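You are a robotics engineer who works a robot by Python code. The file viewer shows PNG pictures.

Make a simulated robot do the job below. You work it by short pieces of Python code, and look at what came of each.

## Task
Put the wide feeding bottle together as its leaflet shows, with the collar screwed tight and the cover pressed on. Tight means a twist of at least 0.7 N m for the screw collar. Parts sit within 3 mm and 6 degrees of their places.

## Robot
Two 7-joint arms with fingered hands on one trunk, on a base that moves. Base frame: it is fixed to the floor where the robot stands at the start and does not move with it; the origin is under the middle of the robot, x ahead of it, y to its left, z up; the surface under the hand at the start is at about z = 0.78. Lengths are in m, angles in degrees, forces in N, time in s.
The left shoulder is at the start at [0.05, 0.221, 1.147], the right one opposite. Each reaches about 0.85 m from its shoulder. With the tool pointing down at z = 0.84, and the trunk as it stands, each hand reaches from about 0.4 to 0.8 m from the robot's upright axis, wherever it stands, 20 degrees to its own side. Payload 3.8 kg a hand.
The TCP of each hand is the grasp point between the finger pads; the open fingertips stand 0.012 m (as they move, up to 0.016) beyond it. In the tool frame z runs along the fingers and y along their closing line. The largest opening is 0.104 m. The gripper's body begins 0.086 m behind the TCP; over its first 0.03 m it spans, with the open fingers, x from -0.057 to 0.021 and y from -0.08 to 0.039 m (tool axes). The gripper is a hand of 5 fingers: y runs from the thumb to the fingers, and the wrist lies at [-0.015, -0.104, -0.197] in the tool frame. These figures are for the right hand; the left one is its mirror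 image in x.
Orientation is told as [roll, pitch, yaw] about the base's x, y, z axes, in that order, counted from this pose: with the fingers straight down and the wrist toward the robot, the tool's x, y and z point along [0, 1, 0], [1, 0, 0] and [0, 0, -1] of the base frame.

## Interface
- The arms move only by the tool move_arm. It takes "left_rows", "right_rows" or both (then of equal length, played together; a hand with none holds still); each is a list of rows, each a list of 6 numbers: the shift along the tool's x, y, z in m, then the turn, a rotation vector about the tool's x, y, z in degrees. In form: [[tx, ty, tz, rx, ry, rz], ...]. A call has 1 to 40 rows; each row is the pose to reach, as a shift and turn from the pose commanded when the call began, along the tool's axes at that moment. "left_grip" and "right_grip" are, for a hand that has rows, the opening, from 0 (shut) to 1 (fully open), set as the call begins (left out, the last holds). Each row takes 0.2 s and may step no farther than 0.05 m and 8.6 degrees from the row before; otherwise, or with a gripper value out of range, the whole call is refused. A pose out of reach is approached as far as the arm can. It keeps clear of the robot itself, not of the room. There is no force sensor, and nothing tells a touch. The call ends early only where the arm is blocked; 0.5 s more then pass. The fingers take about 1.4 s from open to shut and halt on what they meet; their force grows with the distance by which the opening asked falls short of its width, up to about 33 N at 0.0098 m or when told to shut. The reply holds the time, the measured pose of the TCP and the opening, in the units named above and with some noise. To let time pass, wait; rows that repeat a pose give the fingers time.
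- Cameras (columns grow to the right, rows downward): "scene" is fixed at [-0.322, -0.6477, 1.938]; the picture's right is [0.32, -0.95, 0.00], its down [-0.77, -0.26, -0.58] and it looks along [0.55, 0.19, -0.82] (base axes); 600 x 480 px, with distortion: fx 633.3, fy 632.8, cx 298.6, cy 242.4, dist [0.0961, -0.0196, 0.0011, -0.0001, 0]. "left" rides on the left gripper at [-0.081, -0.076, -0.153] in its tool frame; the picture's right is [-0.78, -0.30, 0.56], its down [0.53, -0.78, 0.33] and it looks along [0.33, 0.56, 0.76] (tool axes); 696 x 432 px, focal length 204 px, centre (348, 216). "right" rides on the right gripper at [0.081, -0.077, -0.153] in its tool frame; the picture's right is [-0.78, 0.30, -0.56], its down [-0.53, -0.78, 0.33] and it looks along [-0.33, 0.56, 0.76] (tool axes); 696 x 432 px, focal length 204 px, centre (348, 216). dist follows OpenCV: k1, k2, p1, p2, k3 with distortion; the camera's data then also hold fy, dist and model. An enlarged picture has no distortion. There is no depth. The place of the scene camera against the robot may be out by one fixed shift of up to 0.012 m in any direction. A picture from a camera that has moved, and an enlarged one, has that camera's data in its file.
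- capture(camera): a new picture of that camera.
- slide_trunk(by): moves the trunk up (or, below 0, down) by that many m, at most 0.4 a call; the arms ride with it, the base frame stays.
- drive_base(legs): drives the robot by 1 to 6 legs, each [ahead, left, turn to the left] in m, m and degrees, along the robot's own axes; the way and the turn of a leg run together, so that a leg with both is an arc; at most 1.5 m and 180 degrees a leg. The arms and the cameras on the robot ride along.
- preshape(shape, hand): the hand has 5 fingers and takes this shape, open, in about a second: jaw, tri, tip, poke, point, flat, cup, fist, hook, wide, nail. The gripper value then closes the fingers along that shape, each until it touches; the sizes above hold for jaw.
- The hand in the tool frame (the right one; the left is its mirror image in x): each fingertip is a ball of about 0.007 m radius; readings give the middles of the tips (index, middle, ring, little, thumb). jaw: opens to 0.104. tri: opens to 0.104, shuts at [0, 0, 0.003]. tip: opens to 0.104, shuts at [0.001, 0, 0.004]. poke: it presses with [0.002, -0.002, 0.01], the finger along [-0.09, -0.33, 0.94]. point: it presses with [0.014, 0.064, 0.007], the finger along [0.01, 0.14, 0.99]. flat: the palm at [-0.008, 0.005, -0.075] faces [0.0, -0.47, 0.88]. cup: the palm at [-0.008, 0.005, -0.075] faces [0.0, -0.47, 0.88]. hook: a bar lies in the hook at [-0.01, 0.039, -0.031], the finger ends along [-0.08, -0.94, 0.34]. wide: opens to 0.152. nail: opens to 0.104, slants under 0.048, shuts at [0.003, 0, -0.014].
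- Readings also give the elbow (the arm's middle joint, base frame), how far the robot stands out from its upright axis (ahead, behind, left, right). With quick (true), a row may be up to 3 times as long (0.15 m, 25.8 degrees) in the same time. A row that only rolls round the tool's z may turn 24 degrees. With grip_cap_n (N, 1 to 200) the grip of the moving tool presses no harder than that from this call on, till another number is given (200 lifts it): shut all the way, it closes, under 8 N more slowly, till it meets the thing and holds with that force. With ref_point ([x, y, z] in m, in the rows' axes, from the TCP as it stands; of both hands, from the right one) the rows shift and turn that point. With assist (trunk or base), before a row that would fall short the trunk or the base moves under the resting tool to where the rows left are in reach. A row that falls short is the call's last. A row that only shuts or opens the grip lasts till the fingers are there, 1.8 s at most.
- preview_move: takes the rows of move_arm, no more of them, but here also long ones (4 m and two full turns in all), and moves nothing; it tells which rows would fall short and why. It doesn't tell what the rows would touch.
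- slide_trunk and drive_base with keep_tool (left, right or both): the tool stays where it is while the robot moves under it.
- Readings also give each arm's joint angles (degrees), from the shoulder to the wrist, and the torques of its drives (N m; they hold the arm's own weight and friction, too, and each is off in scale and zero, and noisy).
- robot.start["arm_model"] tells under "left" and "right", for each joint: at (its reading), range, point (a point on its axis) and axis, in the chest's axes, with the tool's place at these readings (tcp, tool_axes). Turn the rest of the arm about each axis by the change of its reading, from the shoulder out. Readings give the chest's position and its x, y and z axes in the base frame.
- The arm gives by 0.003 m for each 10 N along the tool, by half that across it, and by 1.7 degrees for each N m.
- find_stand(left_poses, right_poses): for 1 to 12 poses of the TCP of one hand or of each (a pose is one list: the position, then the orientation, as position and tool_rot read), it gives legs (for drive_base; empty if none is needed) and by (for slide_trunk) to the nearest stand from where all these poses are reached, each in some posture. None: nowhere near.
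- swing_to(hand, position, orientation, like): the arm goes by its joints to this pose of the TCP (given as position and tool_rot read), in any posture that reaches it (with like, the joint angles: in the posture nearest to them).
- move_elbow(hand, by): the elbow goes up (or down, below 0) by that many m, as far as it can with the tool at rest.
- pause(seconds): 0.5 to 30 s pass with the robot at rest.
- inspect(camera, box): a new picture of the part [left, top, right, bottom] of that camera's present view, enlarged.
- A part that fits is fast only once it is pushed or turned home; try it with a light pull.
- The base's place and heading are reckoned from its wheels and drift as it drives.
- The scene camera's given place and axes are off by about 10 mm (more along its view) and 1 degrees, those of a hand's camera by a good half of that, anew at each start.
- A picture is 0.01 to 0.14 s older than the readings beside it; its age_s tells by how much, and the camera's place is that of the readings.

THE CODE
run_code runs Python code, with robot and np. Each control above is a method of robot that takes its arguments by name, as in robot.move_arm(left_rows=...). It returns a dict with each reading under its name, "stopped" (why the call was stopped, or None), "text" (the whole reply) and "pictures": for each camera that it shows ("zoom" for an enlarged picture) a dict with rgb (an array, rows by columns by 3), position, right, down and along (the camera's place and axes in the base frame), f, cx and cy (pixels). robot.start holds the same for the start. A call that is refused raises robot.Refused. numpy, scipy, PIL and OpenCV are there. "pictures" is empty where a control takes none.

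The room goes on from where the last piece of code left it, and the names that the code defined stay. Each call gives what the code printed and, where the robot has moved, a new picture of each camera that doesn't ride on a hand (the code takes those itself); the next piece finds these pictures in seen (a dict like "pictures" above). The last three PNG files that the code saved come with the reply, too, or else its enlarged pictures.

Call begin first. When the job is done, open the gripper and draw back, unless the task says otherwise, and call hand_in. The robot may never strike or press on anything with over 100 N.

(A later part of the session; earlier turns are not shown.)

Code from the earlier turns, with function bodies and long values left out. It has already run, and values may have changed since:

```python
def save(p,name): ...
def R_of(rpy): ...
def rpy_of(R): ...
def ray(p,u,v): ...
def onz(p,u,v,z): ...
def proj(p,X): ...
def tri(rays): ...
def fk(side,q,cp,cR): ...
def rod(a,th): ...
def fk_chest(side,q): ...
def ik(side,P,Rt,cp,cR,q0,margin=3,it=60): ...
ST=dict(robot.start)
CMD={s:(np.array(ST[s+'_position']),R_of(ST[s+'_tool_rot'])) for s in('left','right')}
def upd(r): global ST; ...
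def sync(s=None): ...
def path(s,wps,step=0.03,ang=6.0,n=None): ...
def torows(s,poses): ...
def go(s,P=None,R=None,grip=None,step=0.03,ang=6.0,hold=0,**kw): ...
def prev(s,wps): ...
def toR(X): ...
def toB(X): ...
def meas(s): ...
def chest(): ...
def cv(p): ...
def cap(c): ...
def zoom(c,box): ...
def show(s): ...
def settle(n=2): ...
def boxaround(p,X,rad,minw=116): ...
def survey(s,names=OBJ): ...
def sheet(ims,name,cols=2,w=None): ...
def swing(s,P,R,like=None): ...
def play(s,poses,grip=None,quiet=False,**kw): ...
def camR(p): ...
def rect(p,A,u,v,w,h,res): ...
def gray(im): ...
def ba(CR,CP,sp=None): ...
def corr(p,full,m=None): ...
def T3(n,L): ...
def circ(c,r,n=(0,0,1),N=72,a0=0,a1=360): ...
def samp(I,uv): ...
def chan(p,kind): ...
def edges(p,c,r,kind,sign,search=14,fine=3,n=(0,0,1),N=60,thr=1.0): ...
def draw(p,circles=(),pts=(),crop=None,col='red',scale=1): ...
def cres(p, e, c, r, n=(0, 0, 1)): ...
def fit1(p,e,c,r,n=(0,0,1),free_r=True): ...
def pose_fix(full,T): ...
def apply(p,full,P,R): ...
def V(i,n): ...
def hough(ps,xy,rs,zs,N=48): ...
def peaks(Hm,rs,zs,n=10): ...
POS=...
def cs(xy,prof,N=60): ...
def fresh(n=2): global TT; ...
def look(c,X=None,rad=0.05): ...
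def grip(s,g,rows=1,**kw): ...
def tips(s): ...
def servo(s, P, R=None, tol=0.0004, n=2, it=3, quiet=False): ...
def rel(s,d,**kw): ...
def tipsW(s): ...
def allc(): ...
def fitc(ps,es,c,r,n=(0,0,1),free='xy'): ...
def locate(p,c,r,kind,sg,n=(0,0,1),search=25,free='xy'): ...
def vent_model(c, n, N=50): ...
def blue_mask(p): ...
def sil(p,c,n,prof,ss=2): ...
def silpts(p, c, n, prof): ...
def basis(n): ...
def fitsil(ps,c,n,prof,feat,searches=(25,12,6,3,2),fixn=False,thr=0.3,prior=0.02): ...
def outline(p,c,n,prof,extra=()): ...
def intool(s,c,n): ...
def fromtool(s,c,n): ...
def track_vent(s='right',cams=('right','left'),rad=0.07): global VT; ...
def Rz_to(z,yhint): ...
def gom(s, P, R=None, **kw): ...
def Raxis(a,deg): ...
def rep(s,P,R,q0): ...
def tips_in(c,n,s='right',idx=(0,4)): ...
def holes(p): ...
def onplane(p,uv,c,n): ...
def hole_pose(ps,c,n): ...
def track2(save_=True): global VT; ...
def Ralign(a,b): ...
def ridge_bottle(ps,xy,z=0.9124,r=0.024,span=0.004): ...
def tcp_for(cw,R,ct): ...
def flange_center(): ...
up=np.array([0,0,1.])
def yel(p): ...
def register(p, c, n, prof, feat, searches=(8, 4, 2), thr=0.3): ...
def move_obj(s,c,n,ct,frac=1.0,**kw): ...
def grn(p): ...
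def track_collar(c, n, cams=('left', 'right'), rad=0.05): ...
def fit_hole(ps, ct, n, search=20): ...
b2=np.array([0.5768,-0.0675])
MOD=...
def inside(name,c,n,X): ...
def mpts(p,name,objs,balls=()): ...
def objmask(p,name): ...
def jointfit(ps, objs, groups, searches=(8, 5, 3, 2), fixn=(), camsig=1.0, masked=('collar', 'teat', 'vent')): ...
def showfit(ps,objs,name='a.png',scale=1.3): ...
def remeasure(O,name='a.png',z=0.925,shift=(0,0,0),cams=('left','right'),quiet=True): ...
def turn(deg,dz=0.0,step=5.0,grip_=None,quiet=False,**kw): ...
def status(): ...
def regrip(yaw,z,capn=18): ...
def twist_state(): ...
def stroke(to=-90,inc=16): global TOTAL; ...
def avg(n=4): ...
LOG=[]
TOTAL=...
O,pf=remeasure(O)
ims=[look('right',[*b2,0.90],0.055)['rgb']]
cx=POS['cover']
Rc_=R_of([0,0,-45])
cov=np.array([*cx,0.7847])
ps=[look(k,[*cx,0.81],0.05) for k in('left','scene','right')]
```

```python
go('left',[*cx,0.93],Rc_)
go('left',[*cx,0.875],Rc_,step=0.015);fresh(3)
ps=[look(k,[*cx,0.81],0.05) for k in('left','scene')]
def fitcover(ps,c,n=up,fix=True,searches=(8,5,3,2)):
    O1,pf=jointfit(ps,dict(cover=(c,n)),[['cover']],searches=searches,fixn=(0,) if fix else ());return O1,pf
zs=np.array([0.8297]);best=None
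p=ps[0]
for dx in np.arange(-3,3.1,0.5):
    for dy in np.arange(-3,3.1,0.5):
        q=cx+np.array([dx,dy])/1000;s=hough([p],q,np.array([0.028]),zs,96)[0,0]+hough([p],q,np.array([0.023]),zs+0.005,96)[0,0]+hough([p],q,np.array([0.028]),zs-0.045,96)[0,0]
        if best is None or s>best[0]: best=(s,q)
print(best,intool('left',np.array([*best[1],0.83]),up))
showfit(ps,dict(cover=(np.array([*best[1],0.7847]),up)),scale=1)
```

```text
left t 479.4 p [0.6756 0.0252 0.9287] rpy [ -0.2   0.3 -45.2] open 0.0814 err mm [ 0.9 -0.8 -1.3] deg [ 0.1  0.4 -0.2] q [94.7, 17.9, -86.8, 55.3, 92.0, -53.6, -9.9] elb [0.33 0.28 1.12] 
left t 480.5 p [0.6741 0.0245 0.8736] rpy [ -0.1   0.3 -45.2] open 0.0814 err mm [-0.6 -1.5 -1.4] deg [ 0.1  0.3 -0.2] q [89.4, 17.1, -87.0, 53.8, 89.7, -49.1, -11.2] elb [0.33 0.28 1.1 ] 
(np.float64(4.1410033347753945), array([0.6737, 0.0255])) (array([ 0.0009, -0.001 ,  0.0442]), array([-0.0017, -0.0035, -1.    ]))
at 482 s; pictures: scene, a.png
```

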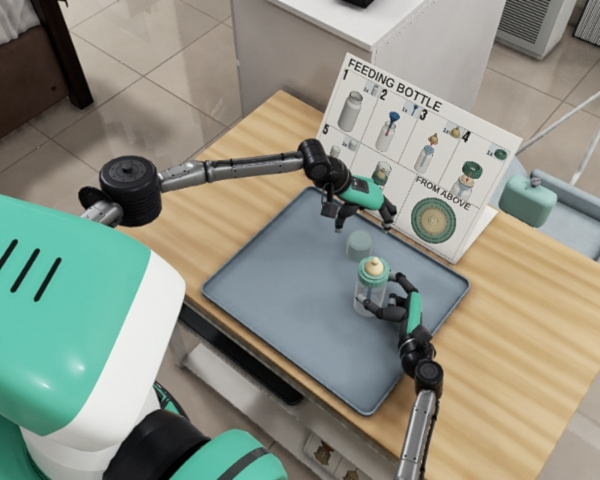

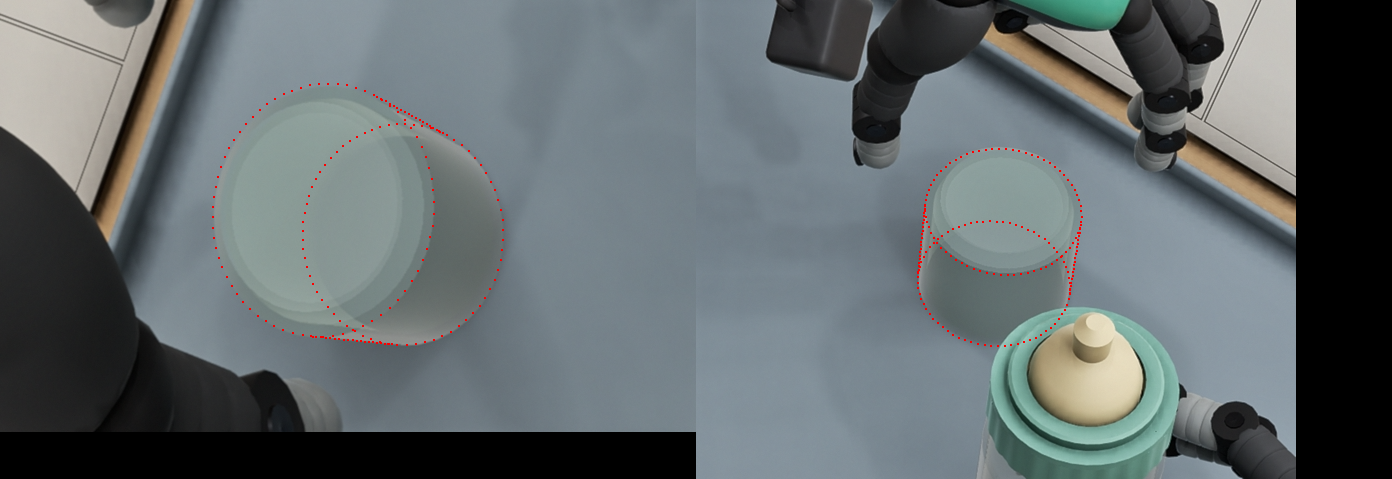

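```python
go('left',np.array([*cx,0.8213])+Rc_@np.array([0.0006,0,0]),Rc_,step=0.012)
grip('left',0.62);grip('left',0.0,grip_cap_n=6);grip('left',0.0,grip_cap_n=15);fresh(1);print(ST['left_opening'],(tips('left')*1000).round(1).tolist())
rel('left',[0,0,0.02],step=0.006);fresh(2);print(ST['left_opening'],(tips('left')*1000).round(1).tolist())
c0,n0=fromtool('left',np.array([0,-0.001,0.0355]),np.array([0,0,-1.]))
ps=[look(k,c0+[0,0,0.025],0.05) for k in('left','scene')]
showfit(ps,dict(cover=(c0,n0)),scale=1.3)
```

```text
left t 483.4 p [0.6734 0.0264 0.8217] rpy [ -0.1   0.2 -45.2] open 0.0814 err mm [-1.8 -0.   0.4] deg [ 0.1  0.2 -0.2] q [85.2, 15.5, -88.7, 50.0, 90.3, -44.2, -14.3] elb [0.33 0.27 1.08] 
0.0468 [[-9.6, 29.6, 3.4], [9.6, 29.5, 3.2], [24.9, -4.0, -64.7], [37.1, -6.0, -69.9], [-0.2, -33.5, 2.1]]
left t 488.3 p [0.6755 0.0252 0.8398] rpy [ -0.1   0.2 -45.2] open 0.0468 err mm [ 0.3 -1.2 -1.5] deg [ 0.1  0.2 -0.2] q [86.8, 16.1, -88.0, 51.5, 89.9, -46.0, -13.1] elb [0.33 0.27 1.08] 
0.0468 [[-9.6, 29.6, 3.4], [9.6, 29.5, 3.2], [24.9, -4.0, -64.7], [37.1, -6.0, -69.9], [-0.2, -33.5, 2.1]]
at 489 s; pictures: scene, a.png
```

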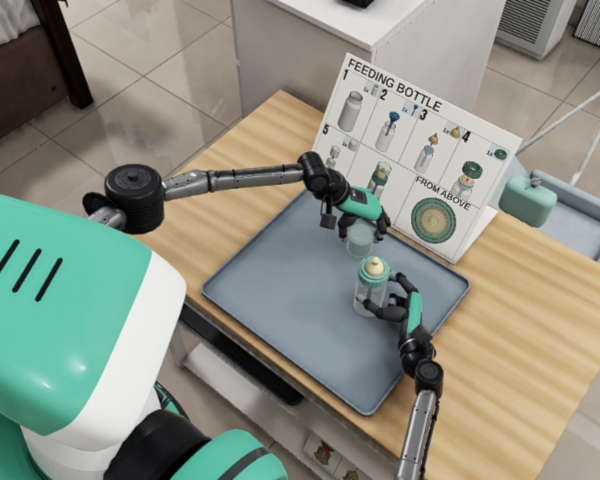

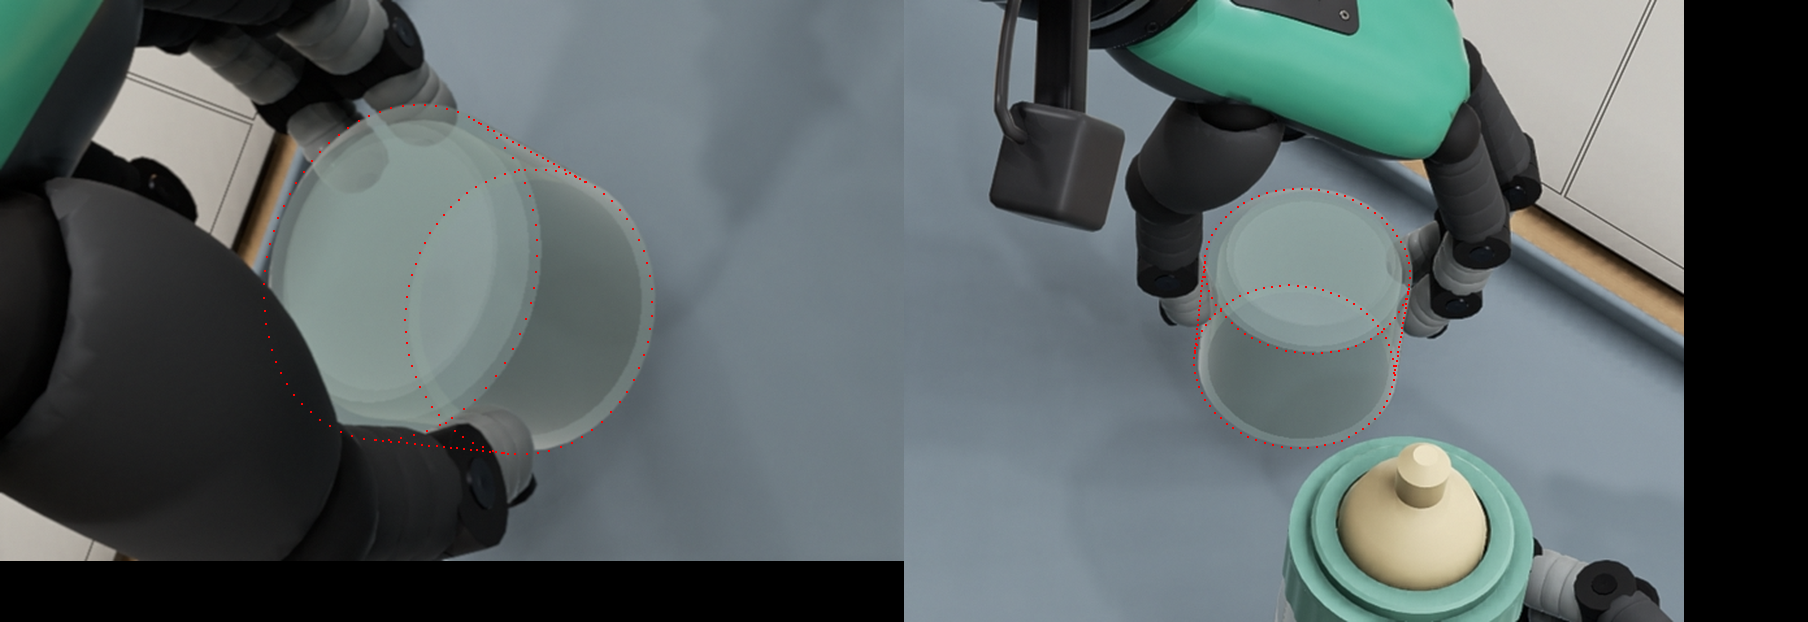

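```python
grip('left',0.0,grip_cap_n=28)
go('left',[*CMD['left'][0][:2],1.012],None,step=0.025)
Rv=R_of([0,0,-35]);CT=np.array([0,-0.001,0.0355])
go('left',np.array([0.5777,-0.0685,0.976])-Rv@CT,Rv,step=0.015)
rel('left',[0,0,-0.043],step=0.008);fresh(3)
b2=np.array([0.5777,-0.069])
c0,n0=fromtool('left',CT,np.array([0,0,-1.]))
ps=[look(k,[*b2,0.94],0.048) for k in('left','right','scene')]
O=dict(collar=(np.array([*b2,0.9014]),up),cover=(c0,n0))
showfit(ps,O);print(ST['left_opening'],(tips('left')*1000).round(1).tolist())
```

```text
left t 491.8 p [0.6751 0.0272 1.01  ] rpy [ -0.1   0.3 -45.2] open 0.0413 err mm [-0.1  0.8 -2. ] deg [ 0.1  0.3 -0.2] q [102.2, 17.5, -84.3, 54.3, 94.7, -61.4, -9.4] elb [0.34 0.28 1.17] 
left t 494.2 p [ 0.5782 -0.0695  1.0118] rpy [  0.1   0.  -35.2] open 0.0409 err mm [-0.3 -0.4  0.3] deg [ 0.1 -0.1 -0.2] q [107.8, 17.7, -91.3, 81.7, 79.1, -60.9, 33.5] elb [0.33 0.29 1.19] 
left t 495.8 p [ 0.578  -0.0694  0.968 ] rpy [  0.    0.  -35.2] open 0.0405 err mm [-0.5 -0.3 -0.5] deg [ 0.   0.  -0.2] q [104.3, 18.2, -94.2, 82.9, 75.5, -56.9, 35.6] elb [0.33 0.29 1.17] 
0.0405 [[-10.3, 29.7, 4.5], [8.2, 29.9, 4.3], [24.9, -4.0, -64.7], [37.1, -6.0, -69.9], [-0.6, -32.0, 3.1]]
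at 497 s; pictures: scene, a.png
```

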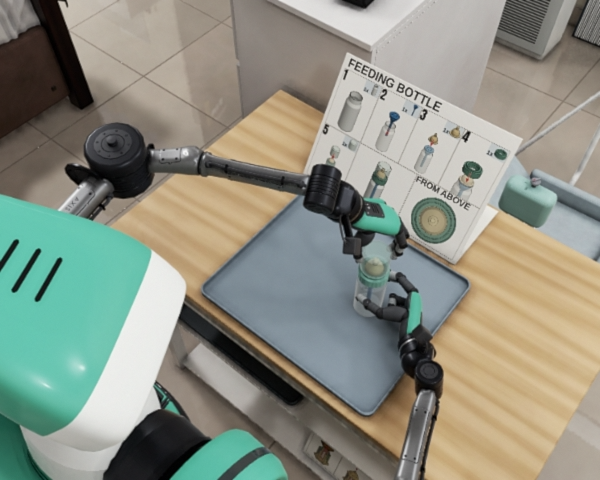

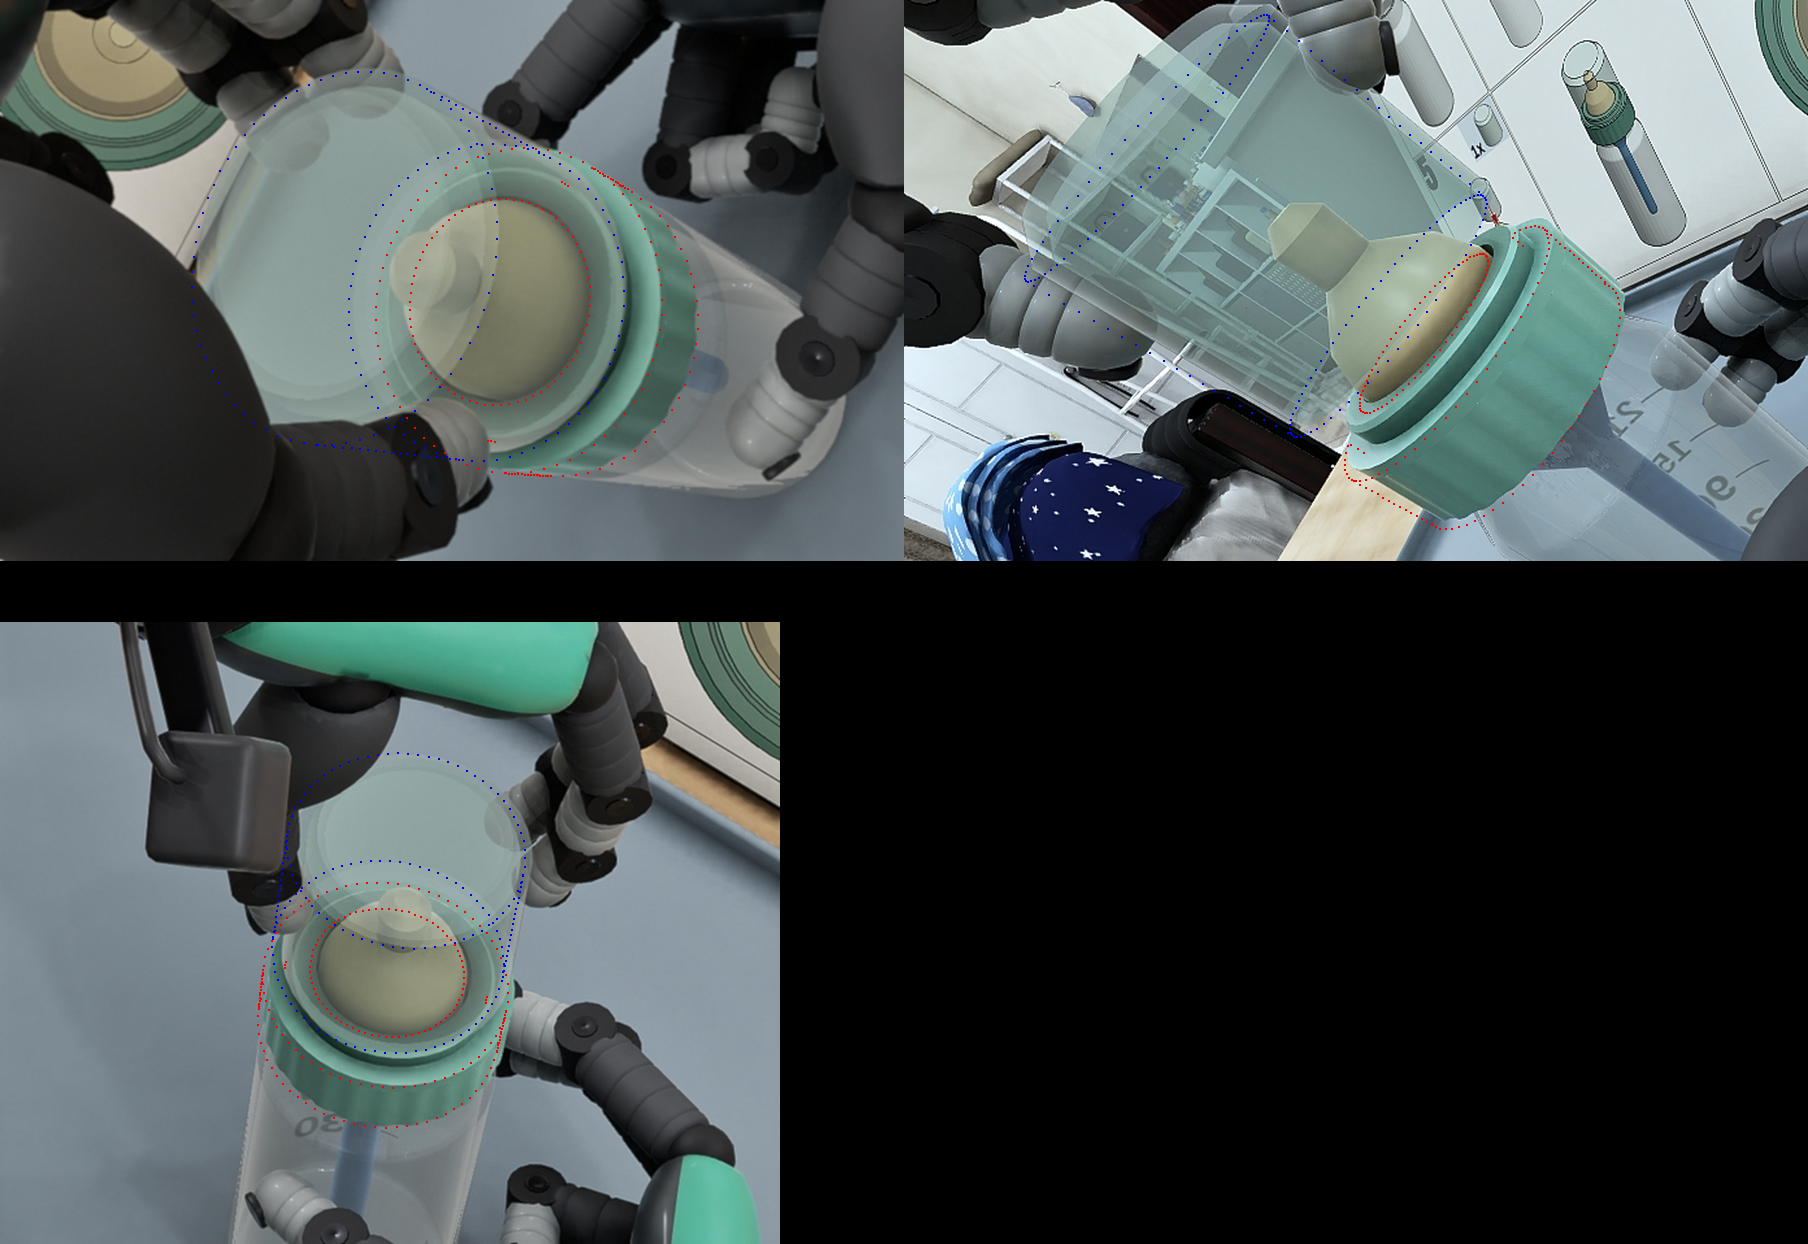

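```python
MOD['cover']['rings']=[(0.028,0),(0.028,0.045),(0.0253,0)]
O1,pf=jointfit(ps,dict(collar=O['collar']),[['collar']],searches=(12,8,5,3),camsig=1.5)
O1['cover']=(c0+[0.0005,-0.0003,0],n0)
O1,pf=jointfit(pf,O1,[['collar'],['cover']],searches=(8,6,4,3,2));showfit(pf,O1)
print('offset mm',((O1['cover'][0]-O1['collar'][0]-0.0187*O1['collar'][1])*1000).round(1))
```

```text
collar [ 0.5795 -0.0693  0.9002] [ 0.0007 -0.0113  0.9999]
res 0.09 cam shifts [[0.5, -0.2, 0.7], [0.1, 0.4, -1.8], [-0.6, -0.2, 0.5]]
collar [ 0.5795 -0.0694  0.9003] [ 0.0004 -0.0096  1.    ]
cover [ 0.5788 -0.07    0.9316] [0.0008 0.01   0.9999]
res 0.08 cam shifts [[0.3, 0.1, -0.8], [0.1, 0.2, 0.0], [-0.4, -0.3, 0.7]]
offset mm [-0.7 -0.5 12.7]
at 497 s; pictures: a.png
```

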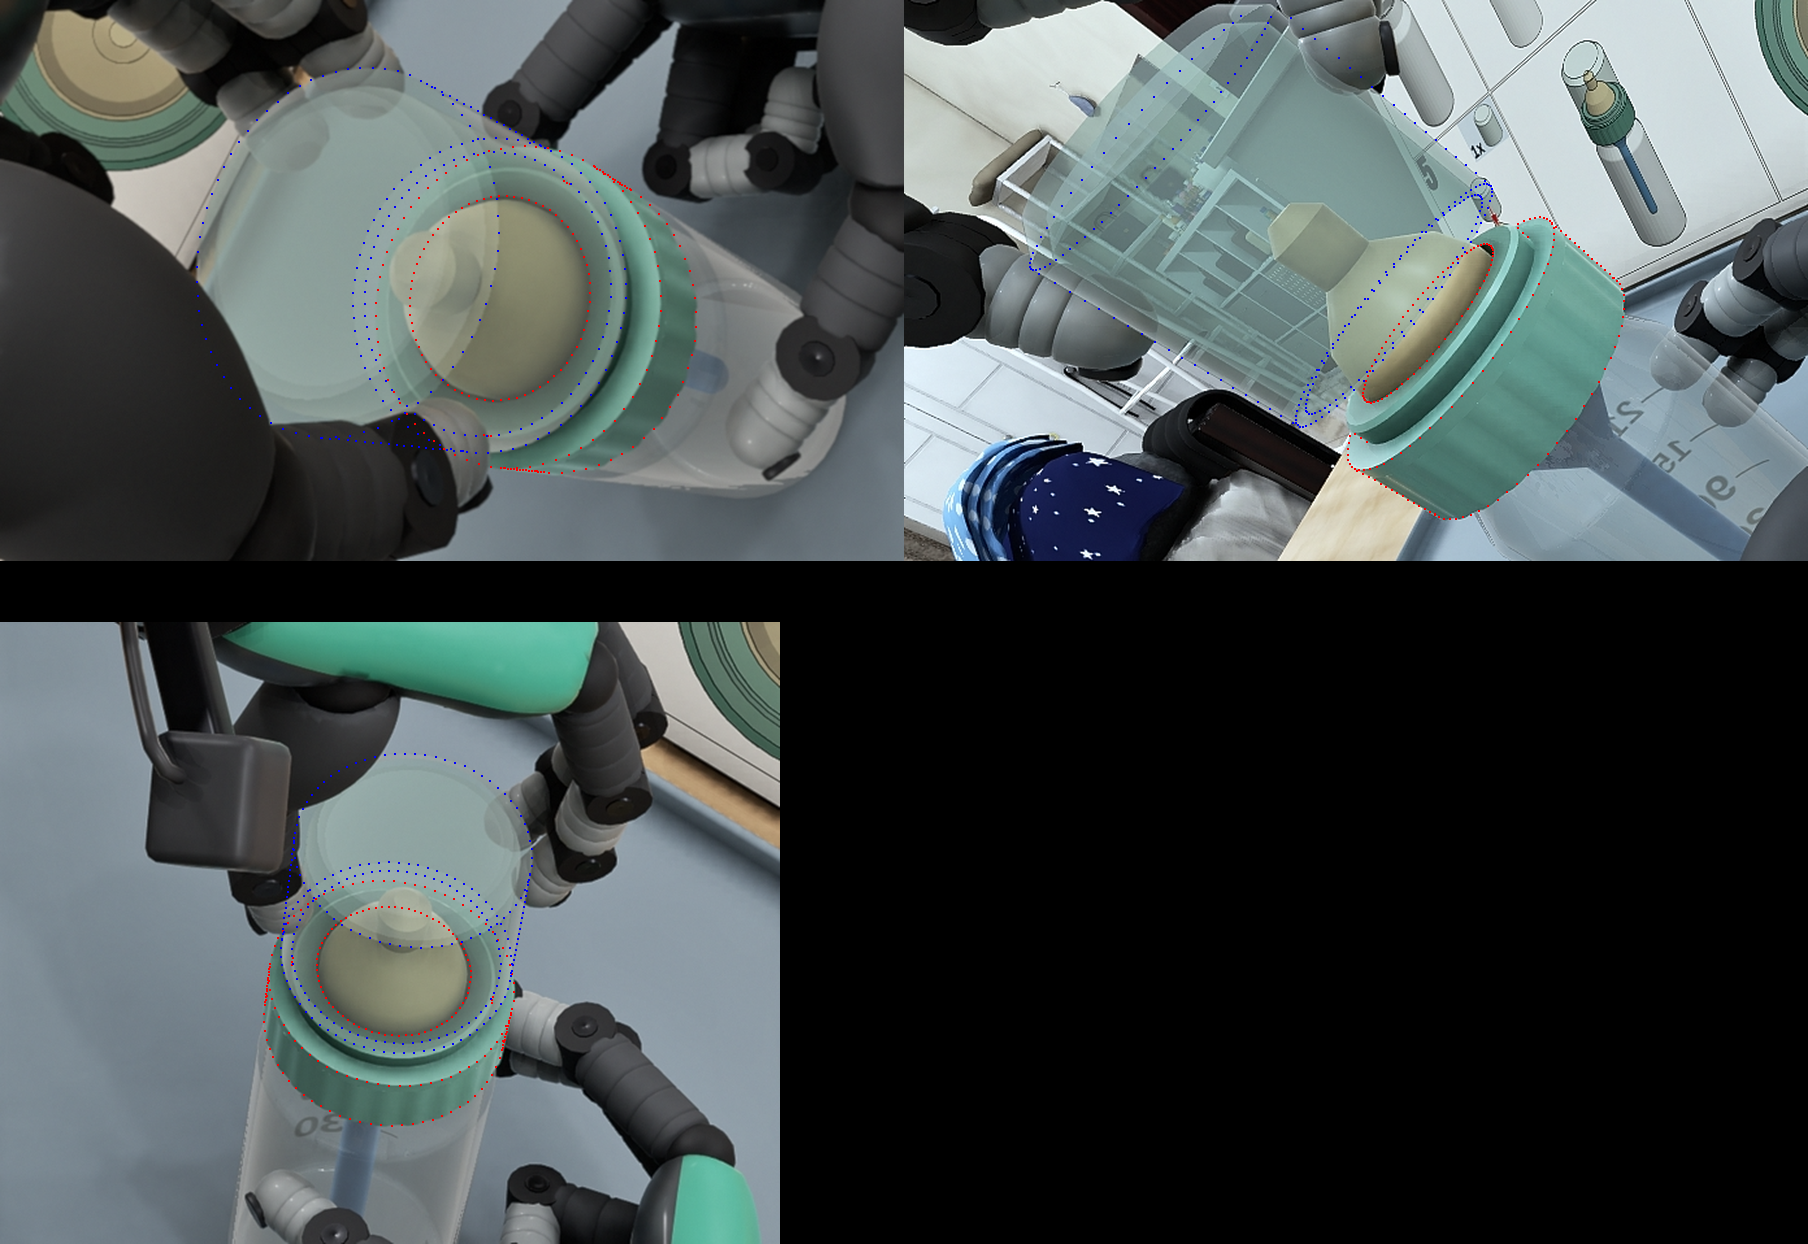

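```python
def cover_meas(O,shift=(0,0,0),name='a.png',srch=(6,4,3,2)):
    import io,contextlib
    ps=[look(k,[*b2,0.935],0.048) for k in('left','right','scene')]
    with contextlib.redirect_stdout(io.StringIO()):
        O1,pf=jointfit(ps,dict(collar=O['collar']),[['collar']],searches=(12,8,5,3),camsig=1.5)
        O1['cover']=(O['cover'][0]+shift+(O1['collar'][0]-O['collar'][0]),O['cover'][1])
        O1,pf=jointfit(pf,O1,[['collar'],['cover']],searches=srch)
    showfit(pf,O1,name)
    print('collar',O1['collar'][0],O1['collar'][1].round(3),'cover n',O1['cover'][1].round(3),'offset mm',((O1['cover'][0]-O1['collar'][0]-0.0187*O1['collar'][1])*1000).round(1));return O1,pf
D=Raxis([1,0,0],0.6);P,R=CMD['left'];cb=P+R@CT
go('left',cb+[0.0006,0.0005,-0.006]+D@(P-cb),D@R,step=0.002);fresh(2)
O,pf=cover_meas(O1,[0.0006,0.0005,-0.006]);base_tq=avg(3)
```

```text
left t 498.6 p [ 0.5782 -0.069   0.962 ] rpy [  0.1   0.6 -35.3] open 0.0405 err mm [-0.9 -0.  -0.5] deg [-0.2  0.4 -0.3] q [103.9, 17.9, -94.4, 82.5, 75.3, -56.9, 35.4] elb [0.34 0.28 1.17] 
collar [ 0.5804 -0.0694  0.8952] [ 0.008 -0.002  1.   ] cover n [0.009 0.005 1.   ] offset mm [-1.1 -0.2  6.8]
total 559 yaw -35 L [18.05  0.55  8.24 -0.16 -0.55  0.89 -0.08] R [11.64  3.17  5.96  5.89  0.48  0.23 -0.4 ] yaw err L,R [-0.3  0. ] tips [[-10.0, 30.0, 4.0], [8.0, 30.0, 4.0], [-1.0, -32.0, 3.0]] [[9.0, 31.0, 4.0], [-9.0, 30.0, 2.0], [1.0, -34.0, 3.0]]
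at 501 s; pictures: scene, a.png
```

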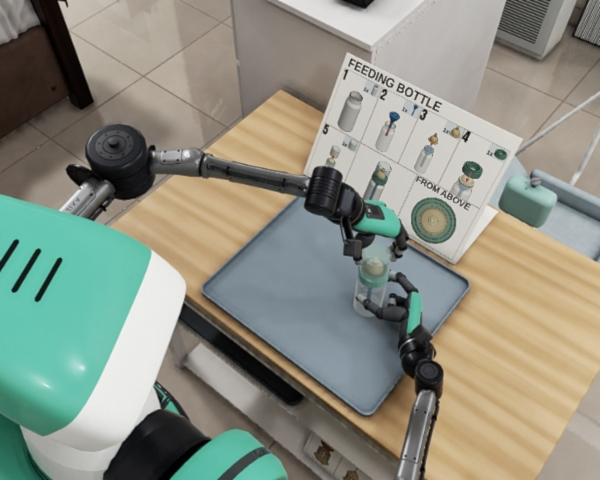

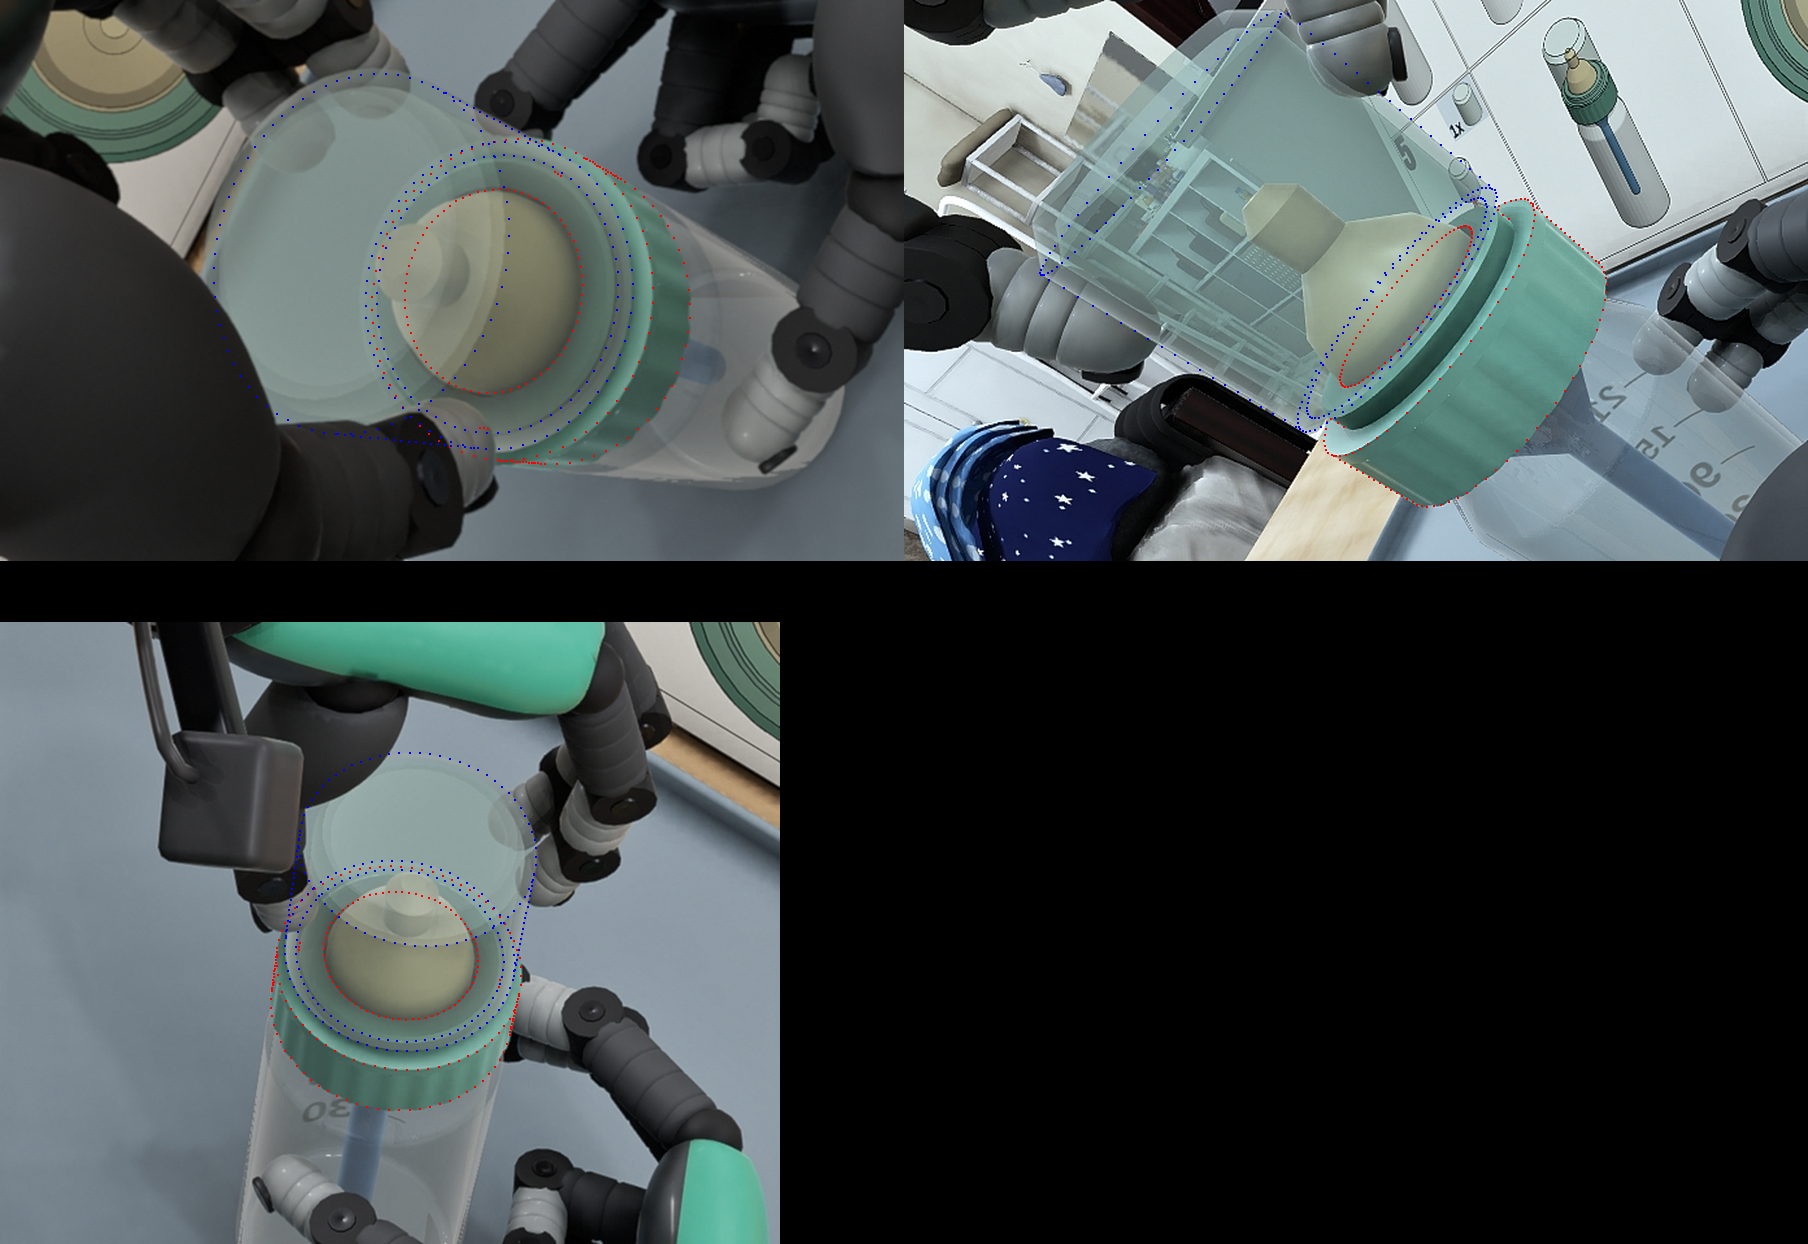

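```python
def force_est(a):
    cp,cR=chest();p,R,pts_,axs=fk('left',ST['left_joint angles'],cp,cR)
    J=np.r_[np.cross(axs,p-pts_).T,axs.T];w=1/np.array([.5,.5,.4,.4,.15,.2,.08])
    A=np.r_[J.T*w[:,None],np.c_[np.zeros((3,3)),np.eye(3)*4]];W=np.linalg.lstsq(A,np.r_[(a[:7]-base_tq[:7])*w,0,0,0],rcond=None)[0]
    print('   force by hand N',W[:3].round(1),'z give mm',round((meas('left')[0][2]-CMD['left'][0][2])*1000,1));return W
rel('left',[0.001,0.0002,0],quiet=True)
O['collar']=(np.array([0.5795,-0.0693,0.9012]),O['collar'][1]);O['cover']=(O['collar'][0]+[0,0,0.0255],O['cover'][1])
for dz in(-0.004,-0.003):
    rel('left',[0,0,dz],step=0.001,quiet=True);a=avg(3);force_est(a);fresh(1)
    O,pf=cover_meas(O,[0,0,dz*0.7])
```

```text
total 559 yaw -35 L [17.67  0.04  7.99 -0.35 -0.55  0.86 -0.01] R [11.65  3.15  6.23  6.06  0.47  0.25 -0.44] yaw err L,R [-0.3  0. ] tips [[-10.0, 30.0, 4.0], [8.0, 30.0, 4.0], [-1.0, -32.0, 3.0]] [[9.0, 31.0, 4.0], [-9.0, 30.0, 2.0], [1.0, -34.0, 3.0]]
   force by hand N [ 0.7 -1.  -1. ] z give mm 0.2
collar [ 0.5794 -0.0698  0.8998] [ 0.007 -0.006  1.   ] cover n [0.006 0.005 1.   ] offset mm [-0.5 -0.6  4.1]
total 559 yaw -35 L [17.63  0.29  7.6  -0.43 -0.56  0.9  -0.01] R [11.61  3.36  6.33  6.41  0.55  0.25 -0.4 ] yaw err L,R [-0.3  0. ] tips [[-10.0, 30.0, 4.0], [8.0, 30.0, 4.0], [-1.0, -32.0, 3.0]] [[8.0, 31.0, 4.0], [-8.0, 31.0, 4.0], [1.0, -34.0, 3.0]]
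   force by hand N [ 1.  -0.9 -1.5] z give mm 0.5
collar [ 0.5797 -0.0692  0.8999] [ 0.003 -0.005  1.   ] cover n [ 0.006 -0.002  1.   ] offset mm [ 0.2 -0.3  1.1]
at 508 s; pictures: scene, a.png
```

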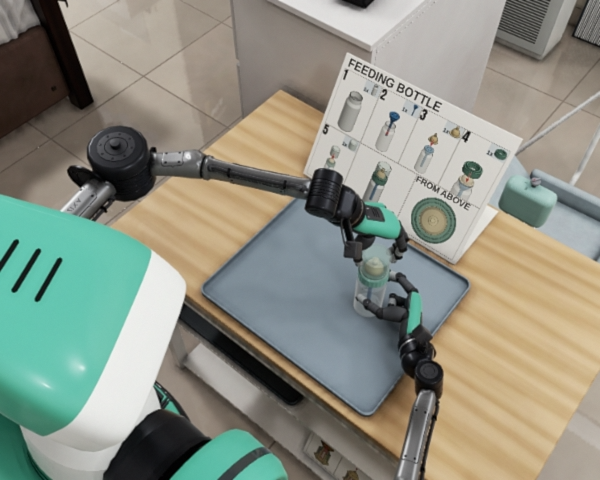

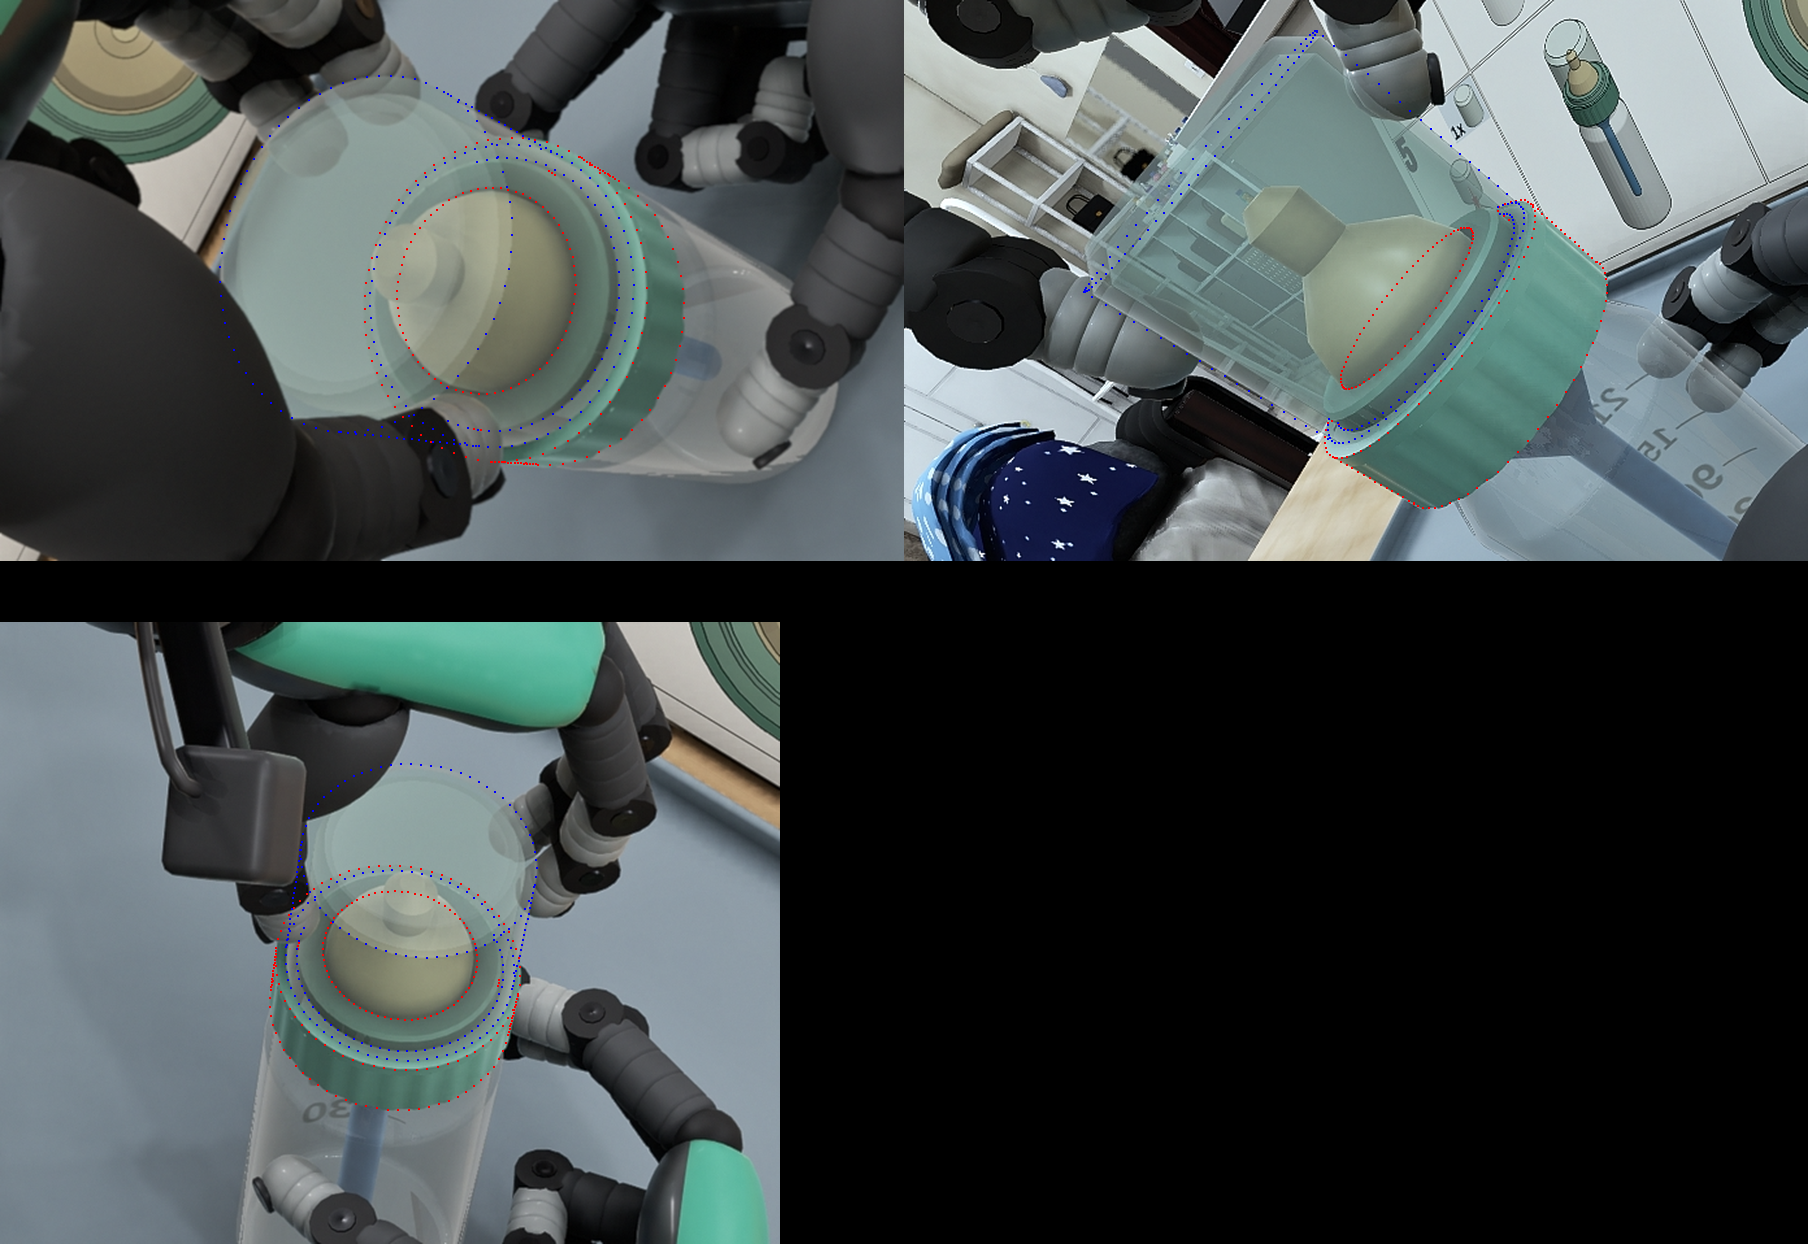

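```python
grip('left',0.0,grip_cap_n=200)
for i in range(4):
    rel('left',[0,0,-0.003],step=0.001,quiet=True);a=avg(2);W=force_est(a);fresh(1)
    O,pf=cover_meas(O,srch=(4,3,2))
    if W[2]<-24: break
```

```text
total 559 yaw -35 L [15.49  0.05  5.82 -0.36 -0.64  0.6  -0.15] R [12.02  2.58  5.93  7.23  0.66 -0.16 -0.43] yaw err L,R [-0.3  0. ] tips [[-10.0, 29.0, 4.0], [9.0, 30.0, 4.0], [0.0, -32.0, 3.0]] [[8.0, 31.0, 4.0], [-8.0, 31.0, 4.0], [1.0, -34.0, 3.0]]
   force by hand N [ 1.9 -1.4 -5.9] z give mm 4.1
collar [ 0.5795 -0.0694  0.8995] [ 0.006 -0.002  1.   ] cover n [ 0.014 -0.009  1.   ] offset mm [-0.1  0.1  0.4]
total 559 yaw -35 L [13.57 -0.1   4.52 -0.24 -0.56  0.35 -0.11] R [12.59  2.54  6.02  7.52  0.78 -0.22 -0.4 ] yaw err L,R [-0.1 -0.2] tips [[-10.0, 29.0, 4.0], [10.0, 29.0, 3.0], [0.0, -32.0, 3.0]] [[8.0, 31.0, 4.0], [-8.0, 31.0, 4.0], [0.0, -35.0, 3.0]]
   force by hand N [ 2.2 -1.8 -9.3] z give mm 6.8
collar [ 0.5794 -0.0694  0.8993] [0.004 0.003 1.   ] cover n [ 0.013 -0.006  1.   ] offset mm [-0.1  0.1  0.3]
total 559 yaw -35 L [11.62  0.06  2.16  0.22 -0.36  0.06 -0.18] R [12.63  2.33  6.22  7.64  0.86 -0.3  -0.41] yaw err L,R [-0.1 -0.2] tips [[-10.0, 29.0, 4.0], [10.0, 29.0, 3.0], [0.0, -32.0, 3.0]] [[8.0, 31.0, 4.0], [-8.0, 31.0, 4.0], [0.0, -35.0, 3.0]]
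   force by hand N [  1.8  -1.5 -13.8] z give mm 9.9
collar [ 0.579  -0.0698  0.899 ] [-0.     0.001  1.   ] cover n [ 0.009 -0.005  1.   ] offset mm [-0.1  0.1  0.3]
total 559 yaw -35 L [ 9.09 -0.09  0.2  -0.09 -0.46 -0.31 -0.28] R [12.77  2.3   6.18  8.22  0.96 -0.53 -0.42] yaw err L,R [-0.1 -0.2] tips [[-10.0, 29.0, 4.0], [8.0, 28.0, 3.0], [0.0, -32.0, 3.0]] [[8.0, 31.0, 4.0], [-8.0, 31.0, 4.0], [0.0, -35.0, 3.0]]
   force by hand N [  3.4  -2.1 -18.8] z give mm 12.4
collar [ 0.5801 -0.0698  0.8942] [0.005 0.007 1.   ] cover n [ 0.011 -0.004  1.   ] offset mm [-0.1  0.1  0.4]
at 518 s; pictures: scene, a.png
```

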